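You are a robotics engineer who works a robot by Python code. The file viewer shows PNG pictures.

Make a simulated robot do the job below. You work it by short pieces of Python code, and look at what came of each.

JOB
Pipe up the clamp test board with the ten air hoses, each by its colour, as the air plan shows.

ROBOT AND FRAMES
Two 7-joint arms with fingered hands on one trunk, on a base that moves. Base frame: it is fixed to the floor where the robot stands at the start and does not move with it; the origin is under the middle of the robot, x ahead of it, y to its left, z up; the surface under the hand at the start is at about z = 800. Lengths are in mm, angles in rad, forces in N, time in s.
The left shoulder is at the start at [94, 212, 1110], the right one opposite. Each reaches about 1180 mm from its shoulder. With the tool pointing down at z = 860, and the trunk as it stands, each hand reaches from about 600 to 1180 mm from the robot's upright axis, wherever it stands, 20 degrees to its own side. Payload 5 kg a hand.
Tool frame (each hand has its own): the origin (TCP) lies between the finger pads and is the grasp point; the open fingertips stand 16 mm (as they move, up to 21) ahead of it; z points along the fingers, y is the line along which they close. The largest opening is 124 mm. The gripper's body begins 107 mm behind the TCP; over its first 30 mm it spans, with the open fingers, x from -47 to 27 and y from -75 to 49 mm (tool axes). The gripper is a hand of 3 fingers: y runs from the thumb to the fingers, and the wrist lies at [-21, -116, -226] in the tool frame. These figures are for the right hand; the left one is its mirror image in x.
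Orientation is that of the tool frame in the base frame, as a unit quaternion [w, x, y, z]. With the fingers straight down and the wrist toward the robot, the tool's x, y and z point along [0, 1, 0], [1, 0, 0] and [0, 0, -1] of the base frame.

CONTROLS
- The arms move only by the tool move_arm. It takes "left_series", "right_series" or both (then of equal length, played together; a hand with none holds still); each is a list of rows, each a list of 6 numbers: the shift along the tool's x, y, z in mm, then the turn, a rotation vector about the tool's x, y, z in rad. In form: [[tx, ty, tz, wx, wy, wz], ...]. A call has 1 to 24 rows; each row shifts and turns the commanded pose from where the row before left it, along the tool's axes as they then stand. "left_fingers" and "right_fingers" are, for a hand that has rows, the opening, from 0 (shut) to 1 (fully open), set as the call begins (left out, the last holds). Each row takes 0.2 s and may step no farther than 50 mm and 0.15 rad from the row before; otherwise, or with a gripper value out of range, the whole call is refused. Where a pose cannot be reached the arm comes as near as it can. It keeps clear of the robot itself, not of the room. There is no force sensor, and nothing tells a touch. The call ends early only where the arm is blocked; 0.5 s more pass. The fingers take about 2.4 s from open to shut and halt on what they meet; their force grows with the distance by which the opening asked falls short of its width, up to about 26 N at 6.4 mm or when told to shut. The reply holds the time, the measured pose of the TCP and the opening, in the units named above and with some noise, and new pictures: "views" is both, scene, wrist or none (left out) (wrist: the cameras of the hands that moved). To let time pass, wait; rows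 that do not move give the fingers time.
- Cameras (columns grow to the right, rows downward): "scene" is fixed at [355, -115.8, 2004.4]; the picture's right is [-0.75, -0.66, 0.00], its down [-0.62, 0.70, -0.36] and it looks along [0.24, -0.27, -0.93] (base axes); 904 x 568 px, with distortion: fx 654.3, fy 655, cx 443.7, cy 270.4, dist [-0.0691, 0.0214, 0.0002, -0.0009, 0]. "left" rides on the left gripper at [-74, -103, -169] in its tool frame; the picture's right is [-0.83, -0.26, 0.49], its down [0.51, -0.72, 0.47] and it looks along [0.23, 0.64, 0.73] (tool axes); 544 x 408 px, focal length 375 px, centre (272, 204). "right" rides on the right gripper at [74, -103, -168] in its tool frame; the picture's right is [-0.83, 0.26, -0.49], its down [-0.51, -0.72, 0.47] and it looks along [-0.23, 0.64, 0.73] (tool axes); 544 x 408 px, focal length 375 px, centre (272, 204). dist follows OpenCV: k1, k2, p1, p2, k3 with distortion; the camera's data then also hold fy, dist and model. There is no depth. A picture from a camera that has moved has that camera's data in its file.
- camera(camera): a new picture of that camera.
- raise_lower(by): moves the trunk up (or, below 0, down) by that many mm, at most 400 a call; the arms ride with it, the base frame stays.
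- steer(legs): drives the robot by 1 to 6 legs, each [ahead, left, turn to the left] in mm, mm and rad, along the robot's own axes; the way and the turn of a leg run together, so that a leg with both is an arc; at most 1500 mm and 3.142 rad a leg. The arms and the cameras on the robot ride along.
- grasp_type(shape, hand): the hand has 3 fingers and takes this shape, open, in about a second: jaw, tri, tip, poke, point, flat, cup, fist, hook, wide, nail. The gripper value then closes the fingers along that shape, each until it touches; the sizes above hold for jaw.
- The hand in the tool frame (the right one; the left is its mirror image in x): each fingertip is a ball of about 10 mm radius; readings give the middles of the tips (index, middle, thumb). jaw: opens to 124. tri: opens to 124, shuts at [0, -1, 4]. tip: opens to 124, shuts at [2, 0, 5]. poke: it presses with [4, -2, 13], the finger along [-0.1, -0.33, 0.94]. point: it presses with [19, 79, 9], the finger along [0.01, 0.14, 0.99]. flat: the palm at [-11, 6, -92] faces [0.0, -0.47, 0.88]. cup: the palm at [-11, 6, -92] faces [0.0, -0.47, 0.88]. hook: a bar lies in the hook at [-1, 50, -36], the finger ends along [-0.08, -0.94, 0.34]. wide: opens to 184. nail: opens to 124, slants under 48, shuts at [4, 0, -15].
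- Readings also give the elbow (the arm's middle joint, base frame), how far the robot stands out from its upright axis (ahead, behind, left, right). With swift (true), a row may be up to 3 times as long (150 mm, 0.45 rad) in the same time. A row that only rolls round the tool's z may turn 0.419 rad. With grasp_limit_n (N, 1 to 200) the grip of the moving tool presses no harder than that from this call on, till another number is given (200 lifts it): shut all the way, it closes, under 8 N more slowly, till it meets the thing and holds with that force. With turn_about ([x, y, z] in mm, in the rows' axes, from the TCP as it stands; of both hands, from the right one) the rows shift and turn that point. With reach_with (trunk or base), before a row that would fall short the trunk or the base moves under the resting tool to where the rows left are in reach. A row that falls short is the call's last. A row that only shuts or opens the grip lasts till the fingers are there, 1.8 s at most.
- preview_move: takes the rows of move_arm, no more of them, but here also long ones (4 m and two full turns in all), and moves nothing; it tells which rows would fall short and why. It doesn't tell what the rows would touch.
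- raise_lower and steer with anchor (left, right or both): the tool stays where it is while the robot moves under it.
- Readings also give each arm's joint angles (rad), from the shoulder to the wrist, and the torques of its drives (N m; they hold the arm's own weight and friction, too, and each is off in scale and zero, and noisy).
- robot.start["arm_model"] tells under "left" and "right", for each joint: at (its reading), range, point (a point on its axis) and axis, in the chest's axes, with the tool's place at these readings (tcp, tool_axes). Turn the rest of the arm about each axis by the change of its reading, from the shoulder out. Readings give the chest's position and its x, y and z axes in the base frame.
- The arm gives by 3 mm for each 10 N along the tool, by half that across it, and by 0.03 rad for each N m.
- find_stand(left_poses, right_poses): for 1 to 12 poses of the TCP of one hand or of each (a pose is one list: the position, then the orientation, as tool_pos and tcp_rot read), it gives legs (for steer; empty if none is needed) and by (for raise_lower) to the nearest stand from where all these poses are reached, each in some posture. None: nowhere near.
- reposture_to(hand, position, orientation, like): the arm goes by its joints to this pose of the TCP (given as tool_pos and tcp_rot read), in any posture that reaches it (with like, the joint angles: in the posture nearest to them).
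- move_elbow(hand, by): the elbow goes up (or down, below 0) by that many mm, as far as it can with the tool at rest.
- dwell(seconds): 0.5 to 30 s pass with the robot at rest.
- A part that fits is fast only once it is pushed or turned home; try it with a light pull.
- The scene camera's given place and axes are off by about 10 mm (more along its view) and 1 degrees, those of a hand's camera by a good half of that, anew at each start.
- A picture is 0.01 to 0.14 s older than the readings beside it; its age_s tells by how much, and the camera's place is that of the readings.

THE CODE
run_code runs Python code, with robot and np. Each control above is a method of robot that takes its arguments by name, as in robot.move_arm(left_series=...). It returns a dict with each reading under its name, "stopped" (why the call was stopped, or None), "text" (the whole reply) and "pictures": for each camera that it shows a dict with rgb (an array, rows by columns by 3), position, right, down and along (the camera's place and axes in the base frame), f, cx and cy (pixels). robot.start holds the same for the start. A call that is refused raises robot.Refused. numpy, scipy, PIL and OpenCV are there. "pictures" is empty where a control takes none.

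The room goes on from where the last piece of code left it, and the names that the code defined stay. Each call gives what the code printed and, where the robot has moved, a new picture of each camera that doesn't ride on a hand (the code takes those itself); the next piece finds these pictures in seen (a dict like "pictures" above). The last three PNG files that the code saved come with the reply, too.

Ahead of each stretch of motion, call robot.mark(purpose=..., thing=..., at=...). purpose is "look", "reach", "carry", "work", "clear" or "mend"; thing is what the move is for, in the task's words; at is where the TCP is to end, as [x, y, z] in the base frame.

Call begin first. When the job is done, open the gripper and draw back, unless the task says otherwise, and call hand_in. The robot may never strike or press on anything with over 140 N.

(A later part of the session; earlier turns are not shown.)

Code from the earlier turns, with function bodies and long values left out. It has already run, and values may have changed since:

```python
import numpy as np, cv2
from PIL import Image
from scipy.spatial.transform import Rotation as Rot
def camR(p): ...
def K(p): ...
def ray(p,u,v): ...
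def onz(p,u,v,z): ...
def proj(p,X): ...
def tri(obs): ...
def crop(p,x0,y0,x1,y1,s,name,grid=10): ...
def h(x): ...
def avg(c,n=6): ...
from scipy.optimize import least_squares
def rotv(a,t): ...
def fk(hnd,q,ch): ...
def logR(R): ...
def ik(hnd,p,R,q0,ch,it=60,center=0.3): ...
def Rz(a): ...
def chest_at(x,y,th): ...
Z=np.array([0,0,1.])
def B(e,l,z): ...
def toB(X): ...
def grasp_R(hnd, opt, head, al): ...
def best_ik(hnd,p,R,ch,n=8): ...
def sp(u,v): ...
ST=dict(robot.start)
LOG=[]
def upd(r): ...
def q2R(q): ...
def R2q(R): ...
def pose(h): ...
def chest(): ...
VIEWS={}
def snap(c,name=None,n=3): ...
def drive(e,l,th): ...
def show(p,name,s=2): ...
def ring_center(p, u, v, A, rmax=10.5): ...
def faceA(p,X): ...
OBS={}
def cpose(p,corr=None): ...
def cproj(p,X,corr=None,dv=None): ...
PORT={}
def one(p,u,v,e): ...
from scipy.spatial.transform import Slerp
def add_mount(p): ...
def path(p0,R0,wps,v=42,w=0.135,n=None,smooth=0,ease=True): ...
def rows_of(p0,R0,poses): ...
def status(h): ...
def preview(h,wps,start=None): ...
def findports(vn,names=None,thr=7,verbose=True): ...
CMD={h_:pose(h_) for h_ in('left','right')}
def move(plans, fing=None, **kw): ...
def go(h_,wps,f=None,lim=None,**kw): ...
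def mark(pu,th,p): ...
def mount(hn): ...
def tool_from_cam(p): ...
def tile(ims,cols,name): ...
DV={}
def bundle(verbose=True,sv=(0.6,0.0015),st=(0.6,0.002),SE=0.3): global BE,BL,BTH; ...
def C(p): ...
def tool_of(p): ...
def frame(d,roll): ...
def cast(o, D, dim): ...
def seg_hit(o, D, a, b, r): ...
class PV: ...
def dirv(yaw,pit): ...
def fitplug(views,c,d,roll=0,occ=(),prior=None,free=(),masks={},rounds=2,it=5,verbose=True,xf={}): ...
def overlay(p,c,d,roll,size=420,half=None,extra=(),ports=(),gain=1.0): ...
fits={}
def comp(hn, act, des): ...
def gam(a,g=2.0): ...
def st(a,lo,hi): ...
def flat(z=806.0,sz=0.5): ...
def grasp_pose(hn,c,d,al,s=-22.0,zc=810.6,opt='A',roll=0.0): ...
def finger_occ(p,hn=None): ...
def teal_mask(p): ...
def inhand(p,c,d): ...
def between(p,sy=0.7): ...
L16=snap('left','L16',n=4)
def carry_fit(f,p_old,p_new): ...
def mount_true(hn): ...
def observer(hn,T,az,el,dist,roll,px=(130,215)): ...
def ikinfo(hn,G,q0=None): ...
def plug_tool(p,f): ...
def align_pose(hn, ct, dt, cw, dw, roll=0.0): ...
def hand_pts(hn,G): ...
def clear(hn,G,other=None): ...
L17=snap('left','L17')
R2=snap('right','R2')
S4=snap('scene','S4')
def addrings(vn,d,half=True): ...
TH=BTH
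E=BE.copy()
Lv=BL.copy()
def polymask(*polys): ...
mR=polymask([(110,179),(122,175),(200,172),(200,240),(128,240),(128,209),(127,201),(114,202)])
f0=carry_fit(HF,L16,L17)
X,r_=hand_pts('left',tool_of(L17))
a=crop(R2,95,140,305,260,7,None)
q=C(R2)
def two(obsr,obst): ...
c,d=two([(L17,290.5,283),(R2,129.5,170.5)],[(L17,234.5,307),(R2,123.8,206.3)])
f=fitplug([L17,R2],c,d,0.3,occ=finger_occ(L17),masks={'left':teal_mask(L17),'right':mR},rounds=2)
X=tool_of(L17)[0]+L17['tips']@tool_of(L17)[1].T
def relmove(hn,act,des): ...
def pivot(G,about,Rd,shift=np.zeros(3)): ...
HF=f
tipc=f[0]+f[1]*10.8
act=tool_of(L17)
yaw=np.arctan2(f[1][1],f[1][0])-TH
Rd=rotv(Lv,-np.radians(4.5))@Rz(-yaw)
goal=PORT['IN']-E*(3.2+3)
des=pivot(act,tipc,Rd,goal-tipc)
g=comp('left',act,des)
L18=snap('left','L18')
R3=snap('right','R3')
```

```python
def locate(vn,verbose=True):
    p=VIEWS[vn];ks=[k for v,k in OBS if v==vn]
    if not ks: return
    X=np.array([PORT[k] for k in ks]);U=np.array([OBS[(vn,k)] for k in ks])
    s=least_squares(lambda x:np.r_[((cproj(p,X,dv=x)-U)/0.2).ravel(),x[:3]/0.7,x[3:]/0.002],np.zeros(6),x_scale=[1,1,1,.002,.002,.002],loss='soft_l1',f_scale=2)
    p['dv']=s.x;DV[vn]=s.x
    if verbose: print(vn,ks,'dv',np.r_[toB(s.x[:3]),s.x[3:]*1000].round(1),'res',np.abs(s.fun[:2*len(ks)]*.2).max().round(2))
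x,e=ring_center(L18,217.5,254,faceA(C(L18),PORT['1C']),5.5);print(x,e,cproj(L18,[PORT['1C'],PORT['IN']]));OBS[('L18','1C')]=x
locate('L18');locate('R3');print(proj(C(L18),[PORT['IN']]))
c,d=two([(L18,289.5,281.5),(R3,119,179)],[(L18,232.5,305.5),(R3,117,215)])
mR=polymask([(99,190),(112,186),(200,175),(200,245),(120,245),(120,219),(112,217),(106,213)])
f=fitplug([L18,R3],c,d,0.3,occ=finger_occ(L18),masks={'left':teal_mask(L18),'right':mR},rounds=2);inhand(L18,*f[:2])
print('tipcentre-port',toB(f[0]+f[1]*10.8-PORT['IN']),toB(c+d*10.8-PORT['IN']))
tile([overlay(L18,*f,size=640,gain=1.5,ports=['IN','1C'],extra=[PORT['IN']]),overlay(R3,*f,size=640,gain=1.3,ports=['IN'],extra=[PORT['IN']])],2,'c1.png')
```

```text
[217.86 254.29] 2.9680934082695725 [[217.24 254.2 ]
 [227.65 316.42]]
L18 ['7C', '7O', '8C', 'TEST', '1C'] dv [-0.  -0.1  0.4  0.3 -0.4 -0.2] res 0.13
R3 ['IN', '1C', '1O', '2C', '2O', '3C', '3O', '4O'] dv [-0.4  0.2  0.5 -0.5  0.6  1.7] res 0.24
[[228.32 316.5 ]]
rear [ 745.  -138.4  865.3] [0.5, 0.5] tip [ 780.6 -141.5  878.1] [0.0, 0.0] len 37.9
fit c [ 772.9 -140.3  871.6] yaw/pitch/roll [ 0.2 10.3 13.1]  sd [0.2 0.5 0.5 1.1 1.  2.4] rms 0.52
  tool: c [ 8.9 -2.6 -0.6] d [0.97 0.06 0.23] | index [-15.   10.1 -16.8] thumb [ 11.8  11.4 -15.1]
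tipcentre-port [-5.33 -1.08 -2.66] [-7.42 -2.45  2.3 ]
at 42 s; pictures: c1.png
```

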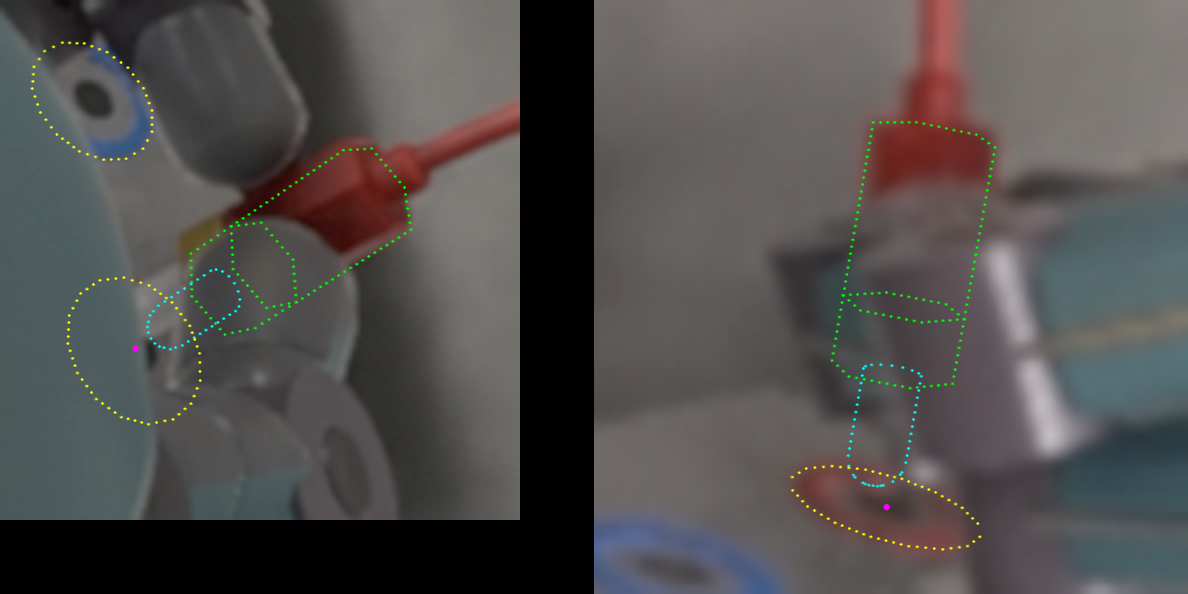

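```python
act=tool_of(L18);tipc=c+d*10.8;inhand(L18,c,d);HF=(c,d,0.3)
Rd=rotv(Lv,-np.radians(5))@Rz(0.03)
mid=pivot(act,tipc,Rd,PORT['IN']-E*5.5+Z*(-0.5)-tipc);des=pivot(act,tipc,Rd,PORT['IN']+E*0.8-tipc);print(clear('left',des))
mark('work','red hose plug into IN',des[0])
a,b=comp('left',act,mid),comp('left',act,des)
go('left',[a,a,b],v=3,w=0.05,ease=False);print(ST['left_joint torques'],LOG[-2]['left_joint torques'])
L19=snap('left','L19');R4=snap('right','R4');add_mount(L19);findports('R4',['1C','2C','3C','1O','2O','3O','4O'],verbose=False);locate('R4');findports('L19',['7C','7O','8C','8O','TEST'],verbose=False);locate('L19')
tile([gam(crop(R4,80,165,170,260,9,None),1.3),gam(crop(L19,205,235,320,335,9,None),1.6)],2,'c1.png');print(proj(C(L19),[PORT['IN'],PORT['1C']]))
```

```text
tool: c [ 8.8 -2.3 -4.3] d [0.99 0.14 0.07] | index [-16.    8.6 -13.2] thumb [ 10.8  10.5 -13.6]
board -1.2(#4) table 65(#0)
left t 42.9 B [ 771.9 -142.1  862.6] open 5.3 tips [-5.8, 11.3, -14.7] [-3.7, -16.2, -15.5] q [2.128, 0.826, -1.583, 1.794, 1.466, -0.717, -0.651] elb [ 397.  313. 1090.]
   err [-1.2 -0.1 -1.4] [ 0. -0. -3.]
[39.17, 3.79, 22.32, 0.05, -0.14, 1.75, -0.24] [40.3, 3.58, 24.0, -0.44, 0.43, 1.22, -0.11]
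R4 ['2C'] dv [-0.7  0.5  0.2  1.2  0.4  2.4] res 0.04
L19 ['7C', 'TEST'] dv [ 0.   0.2 -0.  -0.6  0.2 -0.1] res 0.07
[[231.31 306.72]
 [221.88 243.28]]
at 43 s; pictures: scene
```

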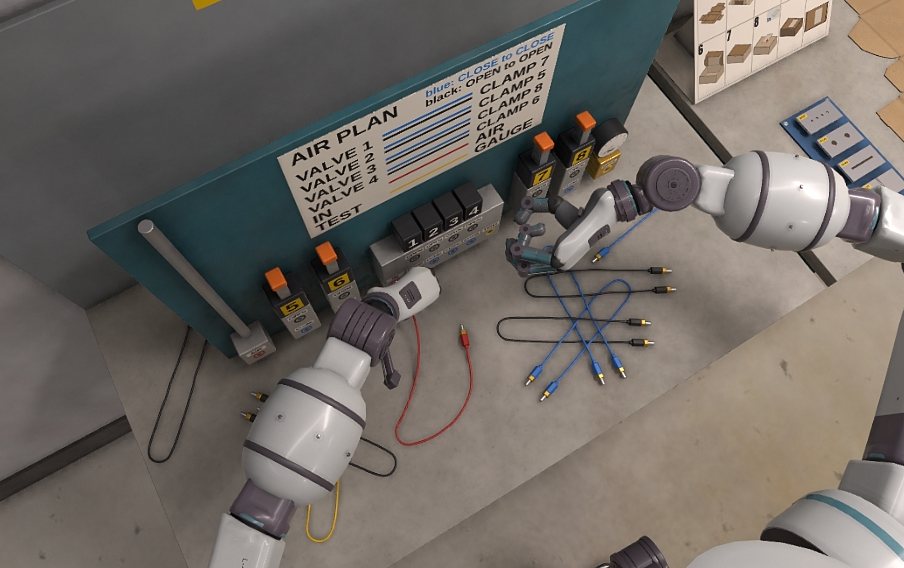

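View /workdir/runs/start0/c1.png

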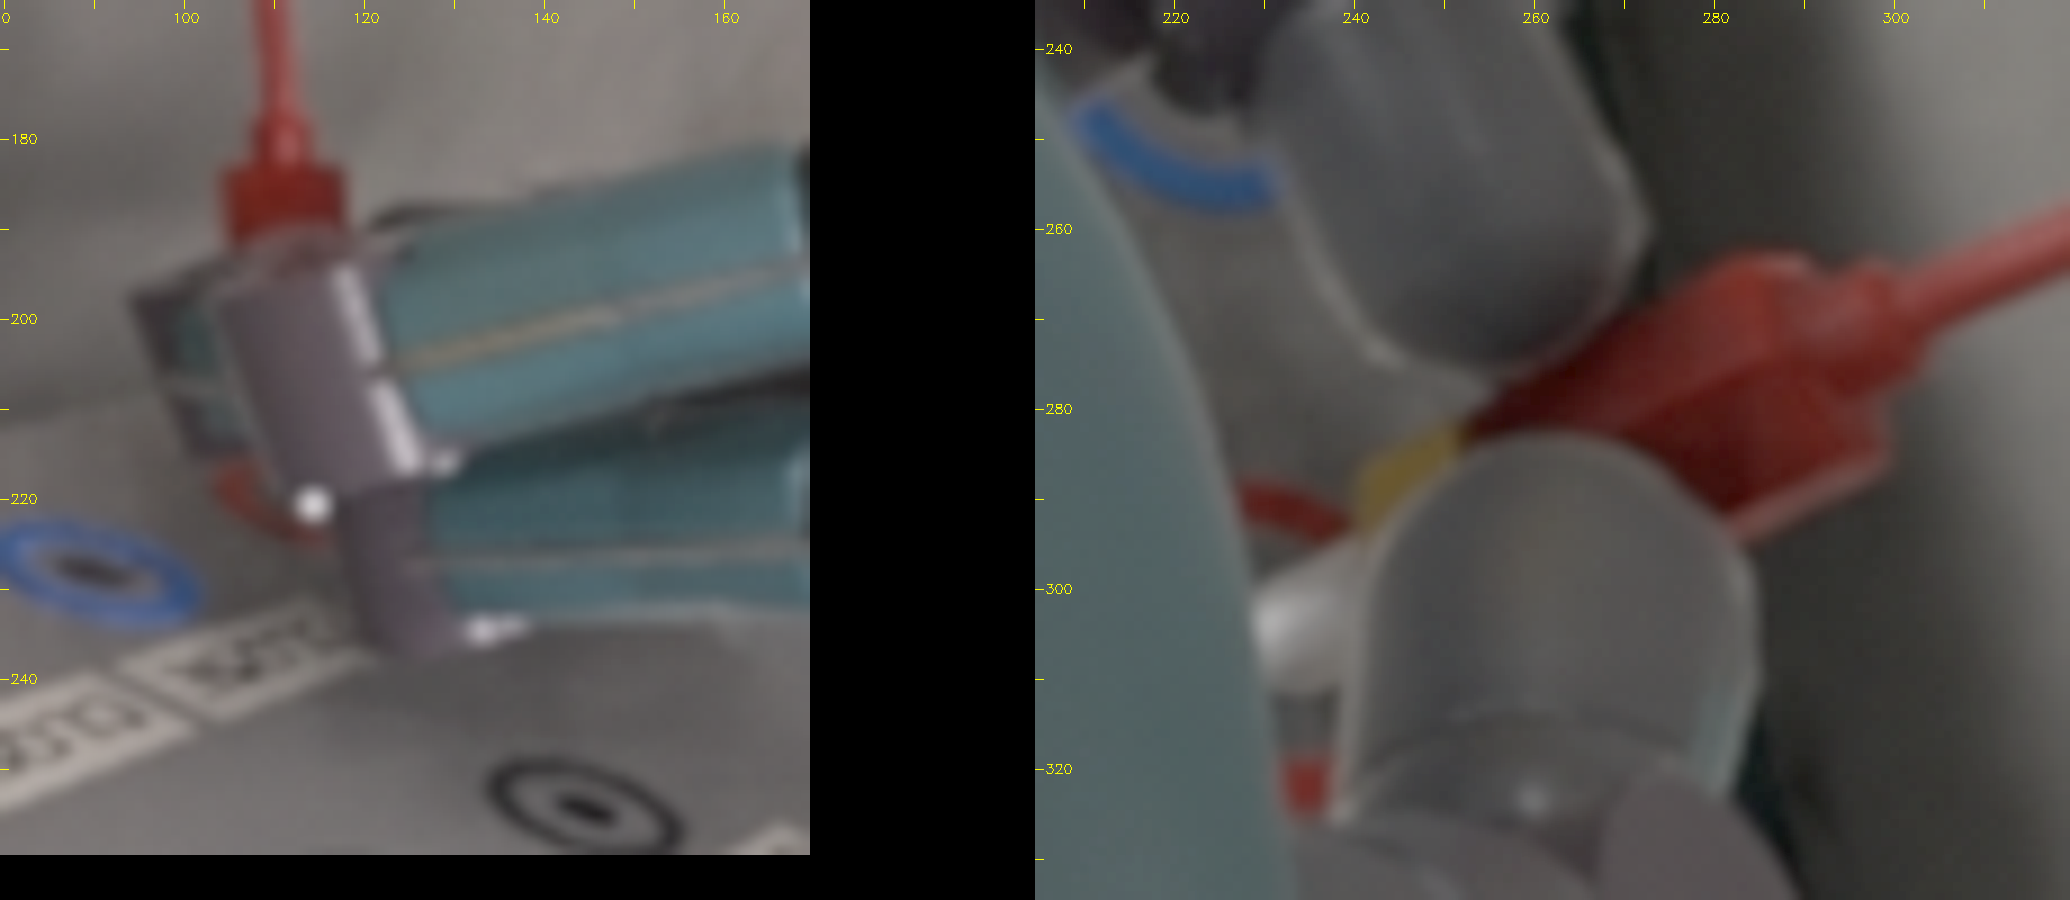

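```python
IMGN=[0]
_tile=tile
def tile(ims,cols,name=None):
    IMGN[0]+=1;_tile(ims,cols,f'i{IMGN[0]:03d}.png')
act=tool_of(L19);ct,dt=plug_tool(L18,HF);c=act[0]+act[1]@ct;d=act[1]@dt
Tc=c+d*10.8;print('tip centre',toB(Tc-PORT['IN']),'pitch',np.degrees(np.arcsin(d[2])))
N0=c-d*13.5;pit=np.arcsin(d[2]);poses=[]
for t in np.linspace(0,1,7)[1:]:
    dd=dirv(TH,pit*(1-t));N=PORT['IN']+E*((Tc-PORT['IN'])@E+0.5*t)-dd*24.3
    des=pivot(act,N0,rotv(Lv,-np.radians(7*t)),N-N0);poses.append(comp('left',act,des))
print(toB(N-N0),clear('left',des))
move({'left':poses},{'left':0},grasp_limit_n=14);print(ST['left_joint torques'])
def look2(hn,tag,box_o,box_h=(205,235,320,335)):
    ot='right' if hn=='left' else 'left';A=snap(hn,hn[0].upper()+tag);Bq=snap(ot,ot[0].upper()+tag);add_mount(A)
    for v in(hn[0].upper()+tag,ot[0].upper()+tag): findports(v,verbose=False);locate(v)
    tile([gam(crop(Bq,*box_o,7,None),1.3),gam(crop(A,*box_h,7,None),1.6)],2);return A,Bq
L20,R20=look2('left','20',(80,165,170,260));print(proj(C(L20),[PORT['IN']]))
```

```text
tip centre [ 0.28 -0.5  -0.09] pitch 24.857341289344397
[-1.78 -0.64 10.3 ] board 5.0(#4) table 74(#7)
left t 44.9 B [ 771.  -142.9  876.3] open 0.1 tips [-5.8, 8.3, -15.1] [-3.6, -9.5, -17.0] q [2.135, 0.859, -1.599, 1.874, 1.279, -0.653, -0.546] elb [ 381.  322. 1092.]
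   err [-0.6 -0.2  1.2] [ 2. -6.  4.]
[37.7, 3.13, 22.32, 1.84, -0.1, 1.24, -0.02]
L20 ['TEST', '7C', '4C'] dv [ 0.2 -0.1  0.5 -1.6 -0.5  0.8] res 0.08
R20 ['IN', '1C', '2C'] dv [-0.6  0.8  0.2  0.5  0.4  2.1] res 0.17
[[251.68 309.31]]
at 45 s; pictures: scene, i001.png
```

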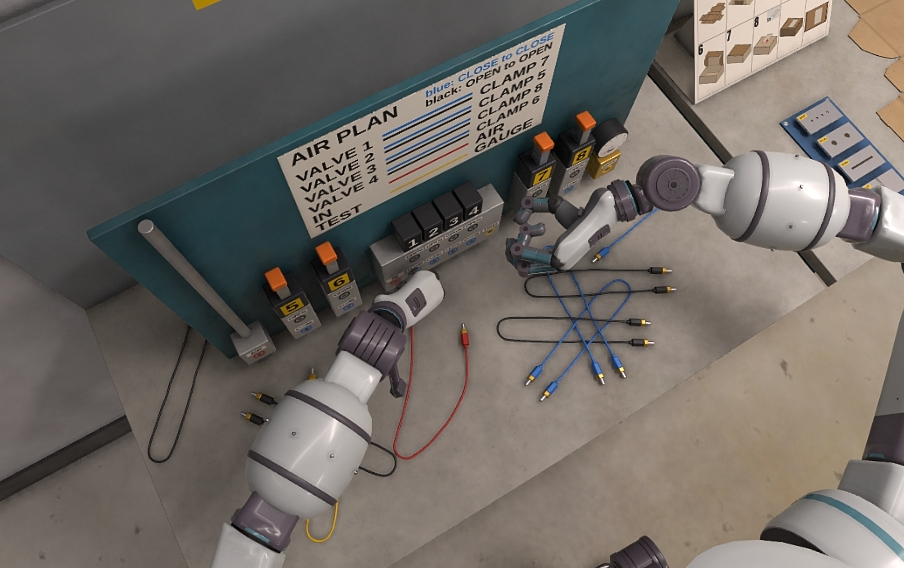

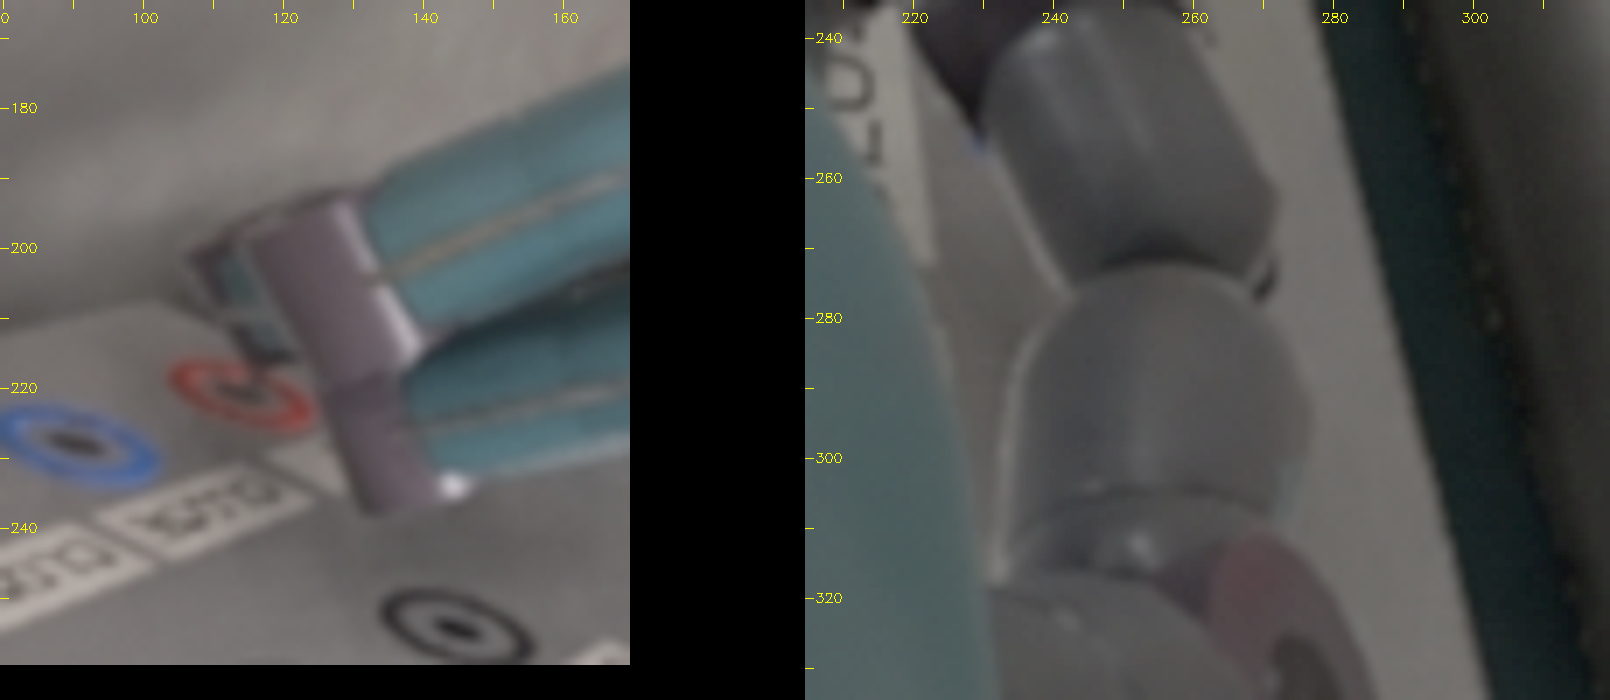

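```python
S5=snap('scene','S5')
tile([gam(crop(R20,0,0,272,280,3,None,20),1.2),gam(crop(L20,250,100,544,408,3,None,20),1.4)],2)
```

```text
at 45 s; pictures: i002.png
```

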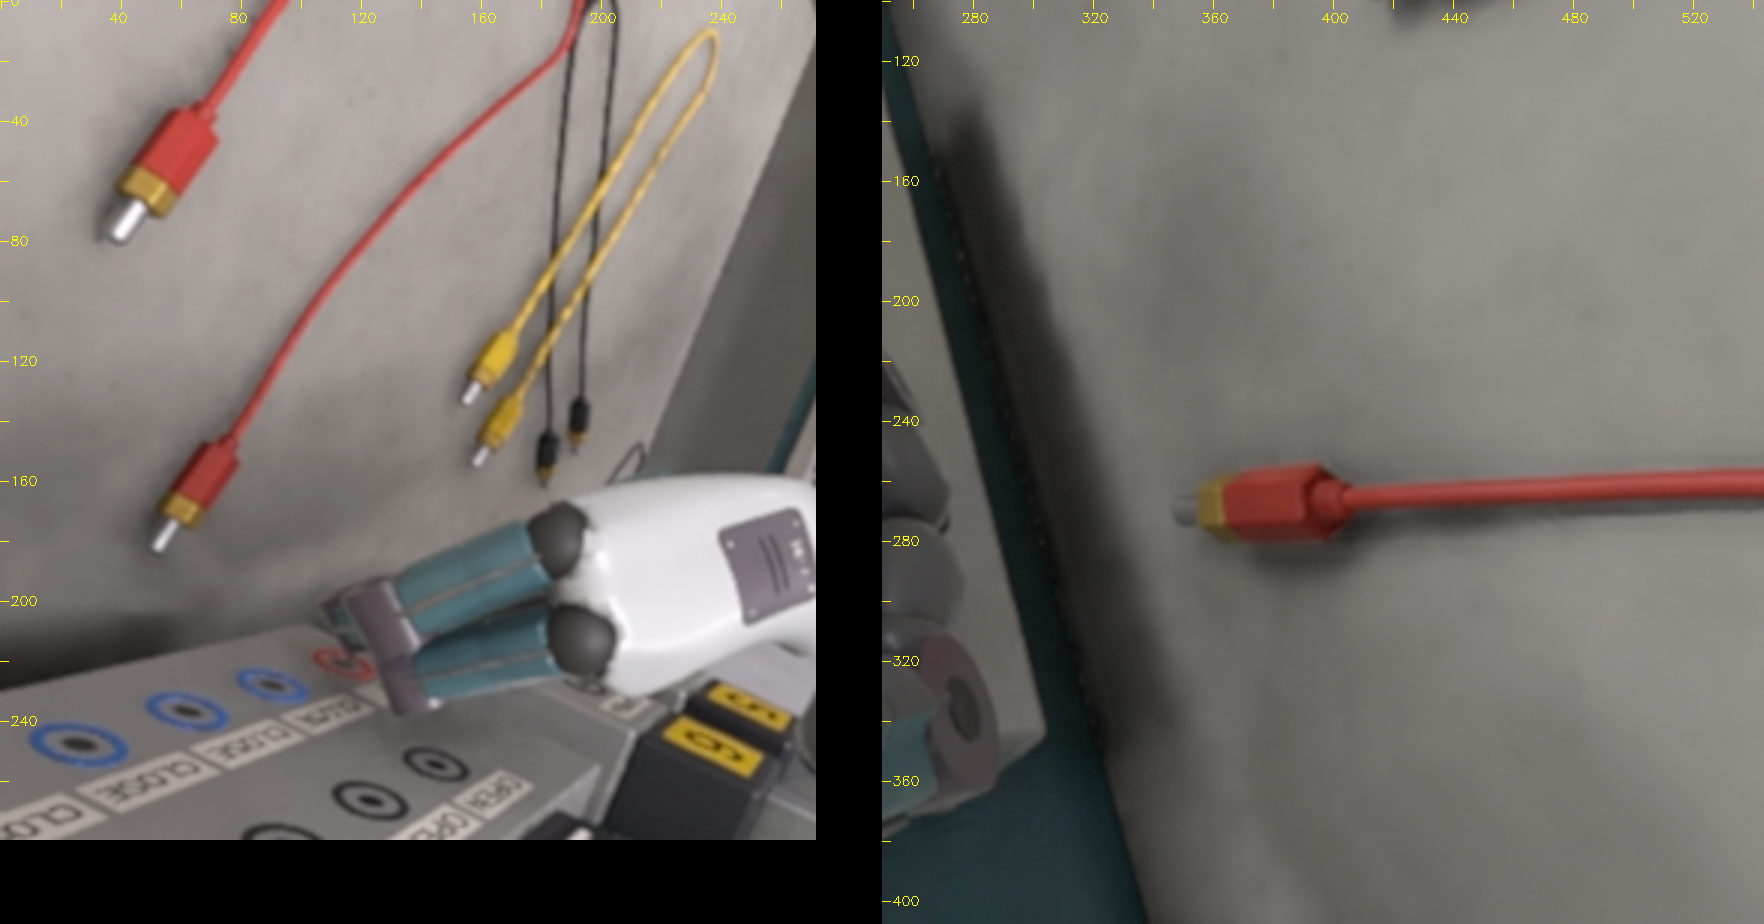

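```python
def toolpt(cam,u,v,T,axis=1,val=0):
    o,r=ray(C(cam),u,v);o=T[1].T@(o-T[0]);r=T[1].T@r;return o+r*(val-o[axis])/r[axis]
TL=tool_of(L20);TL17=tool_of(L17)
for nm,(u,v) in {'midMCP':(193,212),'idxMCP':(184,180),'palmcorner':(211,231),'palm2':(240,221),'palm3':(262,214),'back1':(230,158),'midPIP':(131,238),'midPIP2':(122,219),'idxPIP':(114,199),'idxDIP':(106,201)}.items():
    print(nm,[toolpt(R20,u,v,TL,1,y).round() for y in(0,20,40,60)])
print()
for nm,(u,v) in {'midMCP':(197.5,219.5),'idxMCP':(200,186),'palmcorner':(206,239),'palm2':(240,235),'camL':(310,131)}.items():
    print(nm,[toolpt(R2,u,v,TL17,1,y).round() for y in(-103,0,20,40,60)])
tile([gam(crop(R2,90,100,350,270,4,None,20),1.2),gam(crop(S4,330,255,450,395,6,None),1.2)],2)
t,R=mount_true('left');print(t,proj(C(S4),TL17[0]+TL17[1]@t),proj(C(R2),TL17[0]+TL17[1]@t))
```

```text
midMCP [array([ 22.,   0., -80.]), array([ 18.,  20., -89.]), array([ 15.,  40., -97.]), array([  12.,   60., -106.])]
idxMCP [array([-13.,   0., -80.]), array([-14.,  20., -89.]), array([-15.,  40., -97.]), array([ -17.,   60., -105.])]
palmcorner [array([ 45.,   0., -94.]), array([  40.,   20., -102.]), array([  36.,   40., -109.]), array([  31.,   60., -117.])]
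palm2 [array([  40.,    0., -127.]), array([  36.,   20., -133.]), array([  31.,   40., -139.]), array([  27.,   60., -144.])]
palm3 [array([  37.,    0., -151.]), array([  33.,   20., -155.]), array([  29.,   40., -160.]), array([  25.,   60., -164.])]
back1 [array([ -24.,    0., -133.]), array([ -25.,   20., -138.]), array([ -26.,   40., -144.]), array([ -26.,   60., -149.])]
midPIP [array([36.,  0., -4.]), array([ 32.,  20., -17.]), array([ 28.,  40., -30.]), array([ 24.,  60., -42.])]
midPIP2 [array([14.,  0., -1.]), array([ 11.,  20., -14.]), array([  8.,  40., -26.]), array([  5.,  60., -39.])]
idxPIP [array([-9.,  0.,  1.]), array([-10.,  20., -12.]), array([-12.,  40., -25.]), array([-14.,  60., -38.])]
idxDIP [array([-8., -0., 11.]), array([-10.,  20.,  -3.]), array([-12.,  40., -16.]), array([-13.,  60., -30.])]

midMCP [array([  49., -103.,  -51.]), array([ 25.,   0., -86.]), array([ 20.,  20., -93.]), array([ 15.,  40., -99.]), array([  11.,   60., -106.])]
idxMCP [array([   4., -103.,  -52.]), array([-11.,   0., -87.]), array([-13.,  20., -94.]), array([ -16.,   40., -101.]), array([ -19.,   60., -107.])]
palmcorner [array([  74., -103.,  -63.]), array([ 45.,   0., -96.]), array([  39.,   20., -102.]), array([  33.,   40., -108.]), array([  27.,   60., -115.])]
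palm2 [array([  64., -103., -109.]), array([  36.,    0., -132.]), array([  31.,   20., -136.]), array([  26.,   40., -140.]), array([  20.,   60., -145.])]
camL [array([ -76., -103., -190.]), array([ -73.,    0., -194.]), array([ -73.,   20., -195.]), array([ -72.,   40., -196.]), array([ -71.,   60., -197.])]
[ -73.04  -99.99 -172.93] [[387.72 365.8 ]] [[296.03 132.8 ]]
at 45 s; pictures: none, as the robot has not moved
```

View /workdir/runs/start0/i003.png

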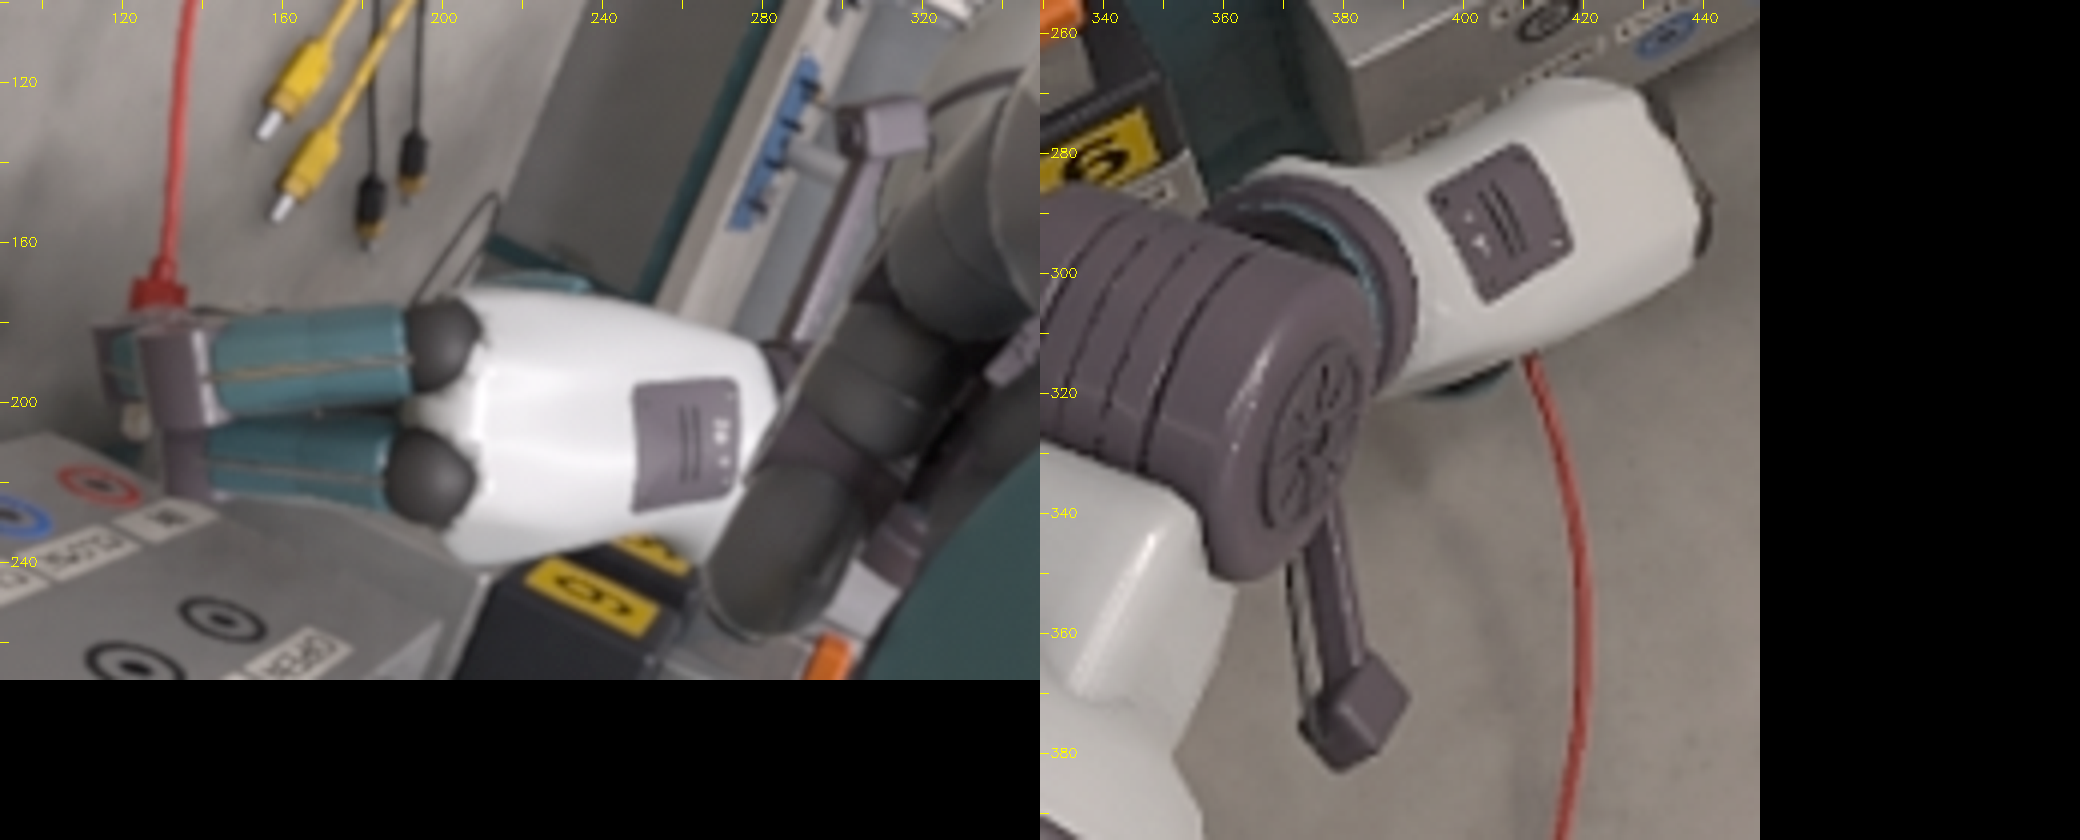

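```python
def tile(ims,cols,name=None):
    IMGN[0]+=1;fn=f'i{IMGN[0]:03d}.png';_tile(ims,cols,fn);im=Image.open(fn)
    if max(im.size)>1900: s=1900/max(im.size);im.resize((int(im.size[0]*s),int(im.size[1]*s)),Image.LANCZOS).save(fn)
print(ST['chest position'],ST['chest axes'],ST['trunk travel left (down, up)'],ST['robot x, y, heading'])
ch=chest()
for dz,de in((0,0),(0,-80),(150,0)):
  c2=(ch[0]+Z*dz+E*de,ch[1])
  for hn in('left','right'):
    out=[]
    for k in('AIR','5C','5O','6C','IN','2C','2O','4O','TEST','7C','8O','GAUGE'):
        o=best_ik(hn,PORT[k]-E*20-Z*5,grasp_R(hn,'B',TH,np.radians(7)),c2,n=8)
        out.append(f"{k}:{o[0][0]:.2f}" if o else k+':-')
    print(dz,de,hn,' '.join(out))
for hn in('left','right'):
    Rb=grasp_R(hn,'B',TH,np.radians(7))
    for k in(('IN','AIR','6C') if hn=='left' else('IN','2C','TEST','GAUGE')):
        p=PORT[k]-E*20-Z*5;print(hn,k,robot.find_stand(**{hn+'_poses':[[float(x) for x in p]+R2q(Rb)]})['text'][:150])
```

```text
[-45.2, -225.6, 1120.8] [[0.7789, -0.2526, -0.5741], [0.3085, 0.9512, 0.0], [0.5461, -0.1772, 0.8188]] [-300.0, 263.0] [-119.8, -201.7, -0.313]
0 0 left AIR:0.22 5C:0.14 5O:0.17 6C:0.15 IN:0.22 2C:0.17 2O:0.15 4O:0.16 TEST:0.14 7C:0.08 8O:- GAUGE:-
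0 0 right AIR:- 5C:- 5O:- 6C:- IN:0.19 2C:- 2O:0.15 4O:0.15 TEST:- 7C:0.14 8O:0.11 GAUGE:0.23
0 -80 left AIR:0.31 5C:0.27 5O:0.22 6C:0.25 IN:0.24 2C:0.22 2O:0.13 4O:0.15 TEST:0.11 7C:- 8O:- GAUGE:-
0 -80 right AIR:- 5C:- 5O:- 6C:- IN:- 2C:0.21 2O:0.13 4O:- TEST:- 7C:- 8O:0.23 GAUGE:0.30
150 0 left AIR:0.36 5C:0.18 5O:0.17 6C:0.32 IN:0.16 2C:0.29 2O:0.26 4O:0.17 TEST:0.25 7C:0.10 8O:- GAUGE:-
150 0 right AIR:- 5C:- 5O:- 6C:0.08 IN:- 2C:0.29 2O:0.18 4O:0.27 TEST:0.31 7C:0.32 8O:0.29 GAUGE:0.15
left IN legs: []
by: 0.0
left AIR legs: []
by: 0.0
left 6C legs: []
by: 0.0
right IN legs: [[0.0, 0.0, 0.262]]
by: 0.0
right 2C legs: []
by: -100.0
right TEST legs: []
by: 0.0
right GAUGE legs: []
by: 0.0
at 45 s; pictures: scene
```

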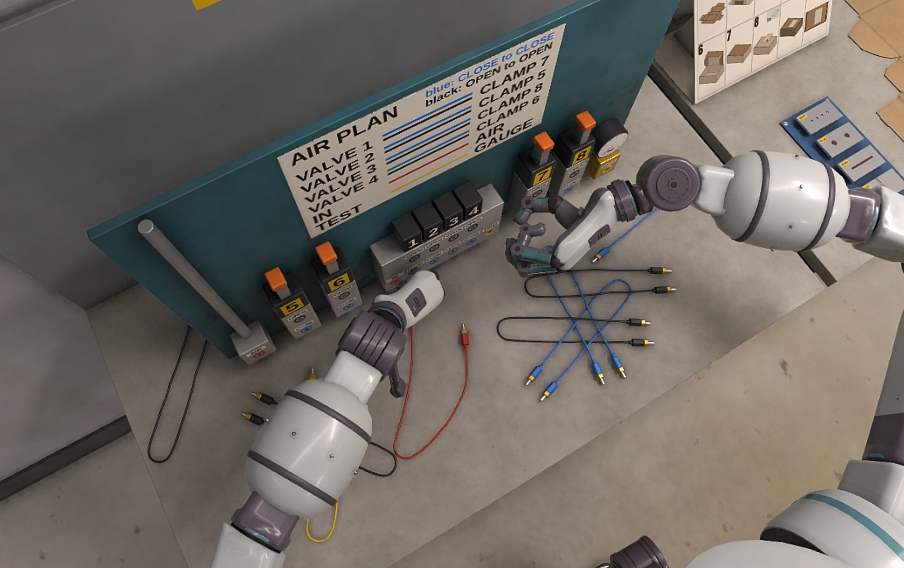

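```python
HS=np.array([[5,15,-15,10],[6,34,-23,11],[8,58,-36,12],[11,50,-68,12],[15,40,-98,13],[-16,38,-32,11],[-15,8,-35,10],[-16,40,-65,12],[-15,40,-98,13],[-24,28,-112,14],
 [3,-17,-17,12],[3,-38,-28,14],[3,-52,-55,20],[3,-48,-90,27],[-3,12,-122,33],[-8,-20,-140,34],[-14,-50,-155,36],[-21,-85,-185,45],[-21,-116,-226,60],
 [76,-110,-183,17],[50,-105,-188,9],[25,-98,-190,9]],float)
LEV=[44,-41,-441,-526]
BOXES=[(834,900,-680,198,800,1340),(788.8,840,-364,-118,845,972),(790,840,-321,-161,972,1010),(788.8,840,112,162,845,905),(802,824,126,148,905,1320),(788.8,840,-645,-594,845,990)]
for l_ in LEV: BOXES+=[(788.8,840,l_-25,l_+25,845,1012),(793,835,l_-13,l_+13,1012,1092)]
BOXES=np.array(BOXES,float)
def clear(hn,G,other=None,val=False):
    X,r=hand_pts(hn,G);b=toB(X)
    D=np.maximum(np.maximum(BOXES[None,:,0::2]-b[:,None],b[:,None]-BOXES[None,:,1::2]),0);D=np.linalg.norm(D,axis=2)-r[:,None]
    i,j=np.unravel_index(D.argmin(),D.shape);ctab=b[:,2]-r-800;o=''
    if val: return D.min()
    if other is not None:
        Y,s=hand_pts('left' if hn=='right' else 'right',other);o=f' hands {(np.linalg.norm(X[:,None]-Y[None],axis=2)-r[:,None]-s[None]).min():.0f}'
    return f'board {D.min():.1f}(#{i},box{j}) table {ctab.min():.0f}(#{ctab.argmin()})'+o
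def plug_from(p,ub,ut,z=806.0):
    a=onz(C(p),*ub,z);b=onz(C(p),*ut,z);d=(b-a)/np.linalg.norm(b-a);return a+d*18.5,d
c,d=plug_from(R20,(59,49),(39,76));f2=fitplug([R20,S5],c,d,0,prior=flat(sz=2));fits['red2']=f2
c,d=plug_from(R20,(69,157),(52,181));fits['red1']=fitplug([R20,L20],c,d,0,prior=flat(sz=2))
tile([overlay(R20,*f2),overlay(S5,*f2),overlay(R20,*fits['red1']),overlay(L20,*fits['red1'])],4)
G=grasp_pose('left',f2[0],f2[1],0.0,s=-24,zc=810);print(toB(G[0]),clear('left',G,CMD['right']),ikinfo('left',G))
```

```text
fit c [ 662.6 -212.   807.3] yaw/pitch/roll [-24.5  -0.5   0.9]  sd [0.1 0.2 0.1 0.4 0.4 1.1] rms 0.57
fit c [ 763.5 -149.3  805.2] yaw/pitch/roll [-25.9  -1.2   0.8]  sd [0.1 0.2 0.1 0.4 0.3 1. ] rms 0.68
[ 644.23 -204.15  794.2 ] board 28.1(#18,box8) table -1(#0) hands 110 err 0.0 mg 0.63 q [ 1.81  0.61 -1.23  1.64  1.83 -1.38 -1.06] elbow [430. 231. 971.] wrist [ 712. -108. 1020.]
at 45 s; pictures: i004.png
```

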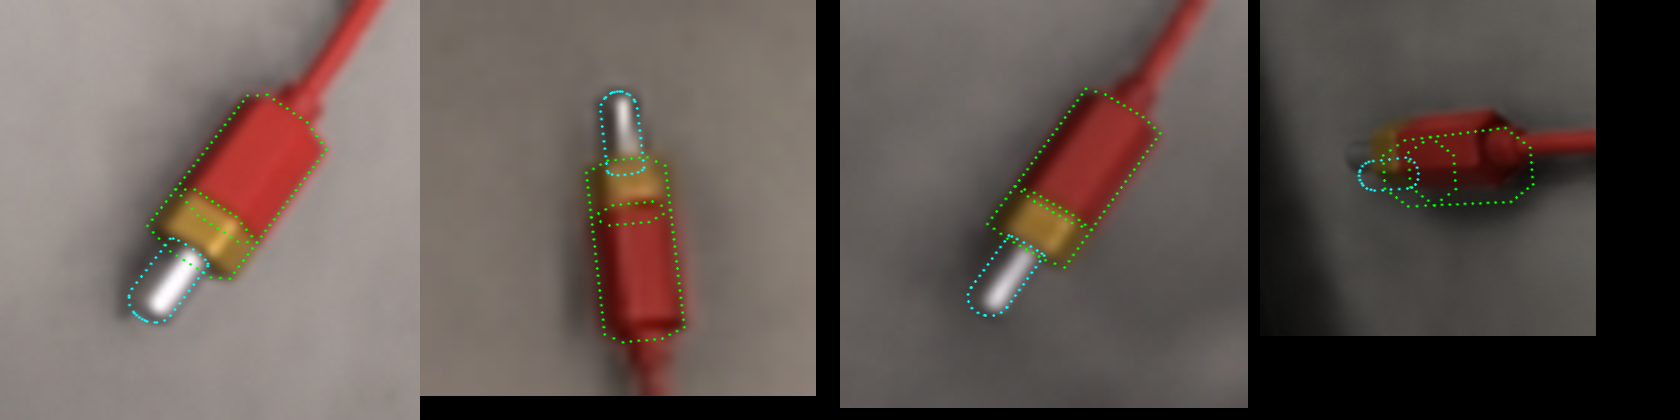

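```python
ZT=800.7
p,R=CMD['left'];mark('mend','red hose plug',G[0])
Rm=Slerp([0,1],Rot.from_matrix([R,G[1]]))([0.2]).as_matrix()[0]
go('left',[(p-E*45-Z*3,Rm),(G[0]+Z*24,G[1])],f=0.18,lim=12,smooth=1)
L21=snap('left','L21');add_mount(L21);findports('L21',verbose=False);locate('L21')
def thumb_mask(p,grow=1.5):
    tp,tR=tool_of(p);u=proj(C(p),tp+tR@p['tips'][2])[0];sx=1 if p['cam']=='left' else -1
    poly=np.array([(-21,60),(-21,18),(-20.5,1),(-19,-7),(-15,-14),(-9,-18.7),(-1,-20.7),(7,-19.5),(14,-15.5),(20,-9),(22.5,-2),(23,8),(21,18),(33,35),(36,60)],float)
    m=np.zeros((408,544),np.uint8);cv2.fillPoly(m,[np.round((poly*[sx,1]+u)*8).astype(np.int32)],1,cv2.LINE_8,3)
    return cv2.distanceTransform(1-m,cv2.DIST_L2,3)<=grow
f=fitplug([L21],*fits['red2'],prior=flat(ZT+6,0.3),masks={'left':thumb_mask(L21)|teal_mask(L21)});fits['red2']=f
m=thumb_mask(L18);a=dict(L18);a['rgb']=L18['rgb'].copy();a['rgb'][m,2]+=40
tile([overlay(L21,*f,size=560,gain=1.4),gam(crop(a,215,250,310,335,6,None),1.5)],2)
```

```text
left t 47.0 B [ 645.1 -203.3  817.2] open 22.1 tips [-4.7, 20.7, -15.5] [-3.6, -21.8, -17.2] q [2.093, 0.648, -1.587, 1.648, 2.065, -1.187, -1.127] elb [ 445.  241. 1074.]
   err [ 0.8  0.8 -1. ] [ 6. -2.  3.]
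fit c [ 663.8 -212.6  806.8] yaw/pitch/roll [-23.2  -0.1  15.1]  sd [0.2 0.3 0.3 0.5 0.5 2.5] rms 0.54
at 47 s; pictures: scene, i005.png
```

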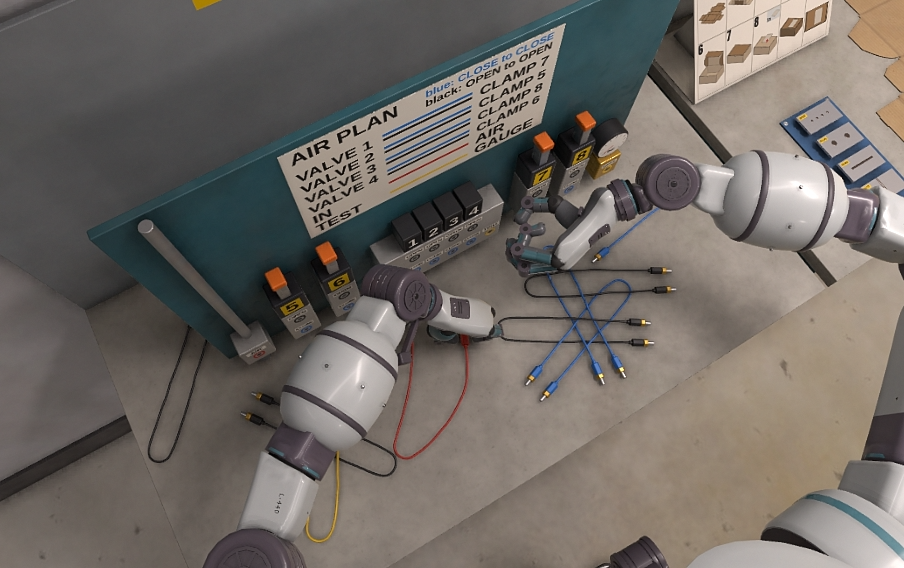

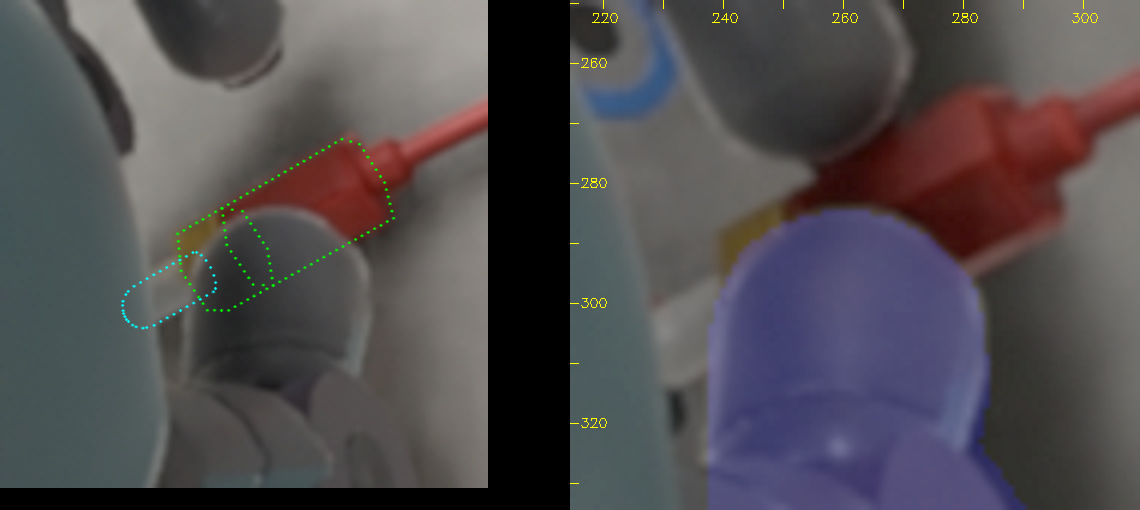

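```python
c,d,ro=fits['red2'];G=grasp_pose('left',c,d,0.0,s=-24,zc=ZT+8.2);g=comp('left',tool_of(L21),G);print(toB(G[0]),toB(g[0]))
go('left',[(g[0]+Z*8,g[1]),g],v=10);print(ST['left_joint torques'],LOG[-2]['left_joint torques'])
L22=snap('left','L22');add_mount(L22)
move({'left':[CMD['left']]},{'left':0},grasp_limit_n=9);print(ST['left_joint torques'])
L23=snap('left','L23');add_mount(L23);R23=snap('right','R23')
print(toB(tool_of(L22)[0]),toB(tool_of(L23)[0]))
tile([gam(crop(q_,200,215,305,335,6,None),1.6) for q_ in(L22,L23)]+[gam(crop(R23,0,0,140,140,5,None),1.3)],3)
```

```text
[ 645.21 -205.17  793.1 ] [ 643.85 -206.34  793.75]
left t 48.1 B [ 644.2 -204.9  794.2] open 22.4 tips [-4.7, 20.7, -15.5] [-3.6, -21.8, -17.2] q [2.056, 0.646, -1.585, 1.642, 2.044, -1.159, -1.129] elb [ 440.  243. 1061.]
   err [0.4 1.5 0.5] [ 2. -5. -2.]
[39.38, 4.08, 19.59, 1.68, 0.87, -0.03, -0.21] [40.29, 5.56, 21.31, 0.12, 1.14, 0.24, -0.1]
left t 49.2 B [ 646.1 -205.   793.6] open 12.7 tips [-5.6, 14.5, -16.0] [-3.3, -16.6, -17.2] q [2.056, 0.646, -1.587, 1.642, 2.044, -1.157, -1.129] elb [ 443.  246. 1060.]
   err [ 2.3  1.3 -0.1] [ 4. -5. -2.]
[40.23, 4.34, 19.53, 2.47, 0.82, 0.02, -0.25]
[ 645.09 -205.07  794.58] [ 645.67 -205.55  793.57]
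at 49 s; pictures: scene, i006.png
```

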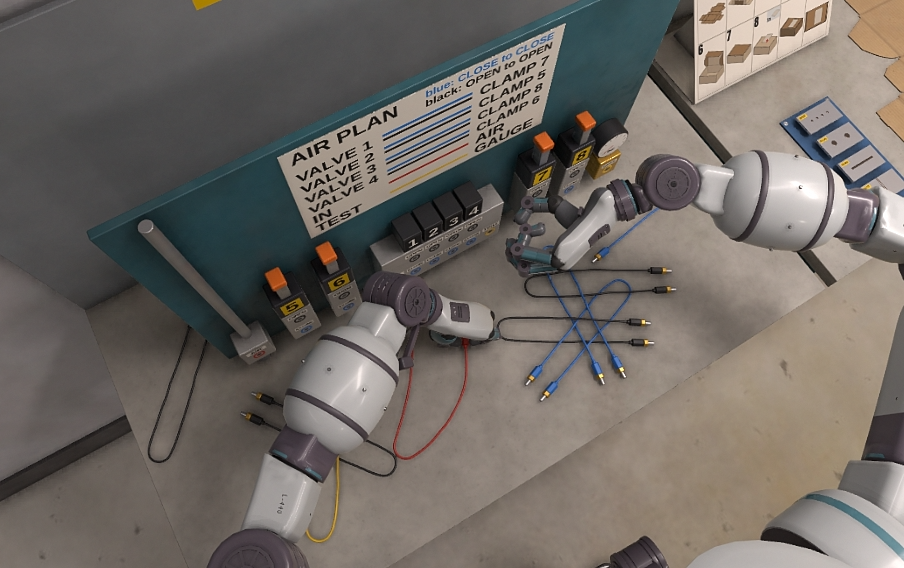

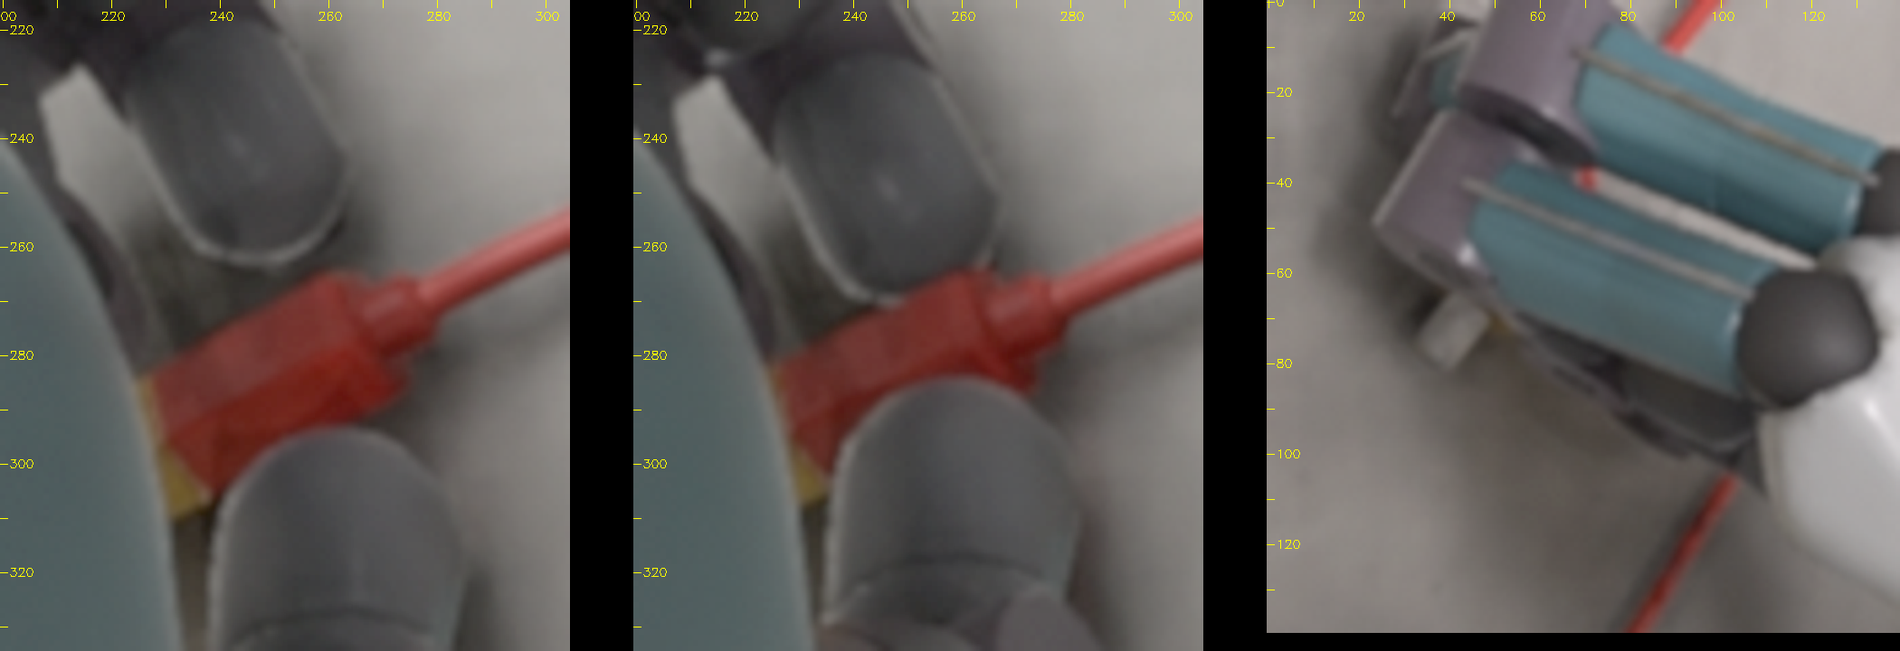

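```python
p,R=CMD['left'];mark('carry','red hose plug',PORT['AIR']-E*15)
move({'left':[(p,R),(p,R),(p+Z*4,R),(p+Z*11,R),(p+Z*19,R),(p+Z*27,R)]});print(ST['left_joint torques'])
L24=snap('left','L24');add_mount(L24);R24=snap('right','R24');findports('R24',verbose=False);locate('R24')
def own_mask(p): return thumb_mask(p)|teal_mask(p)
f0=carry_fit(fits['red2'],L23,L24)
f=fitplug([L24],f0[0],f0[1],0,prior=between(L24),masks={'left':own_mask(L24)},rounds=3);inhand(L24,*f[:2]);HF=f
tile([gam(crop(L24,200,215,305,335,6,None),1.6),overlay(L24,*f,size=600,gain=1.5),overlay(R24,*f,size=600,gain=1.3)],3)
```

```text
left t 51.0 B [ 642.7 -203.5  820.2] open 6.9 tips [-5.8, 12.8, -13.3] [-2.4, -14.7, -16.8] q [2.091, 0.653, -1.578, 1.656, 2.065, -1.178, -1.112] elb [ 443.  248. 1071.]
   err [-1.1  2.9 -0.5] [ 4. -5. -2.]
[40.31, 3.14, 20.88, 1.76, 1.46, 0.21, -0.19]
R24 ['5O', '6O', 'IN', '1C', '2C', '2O', '3C', '3O'] dv [-0.1  0.6  0.6 -0.6 -0.4  1.3] res 0.19
fit c [ 665.2 -225.2  813.2] yaw/pitch/roll [-42.  -18.1  -7.9]  sd [0.3 1.  1.2 1.1 1.6 2.5] rms 0.53
  tool: c [28.2 11.7  6.8] d [0.9  0.3  0.31] | index [-11.8   9.1 -36.5] thumb [ 15.3  10.7 -42.8]
at 51 s; pictures: scene, i007.png
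```

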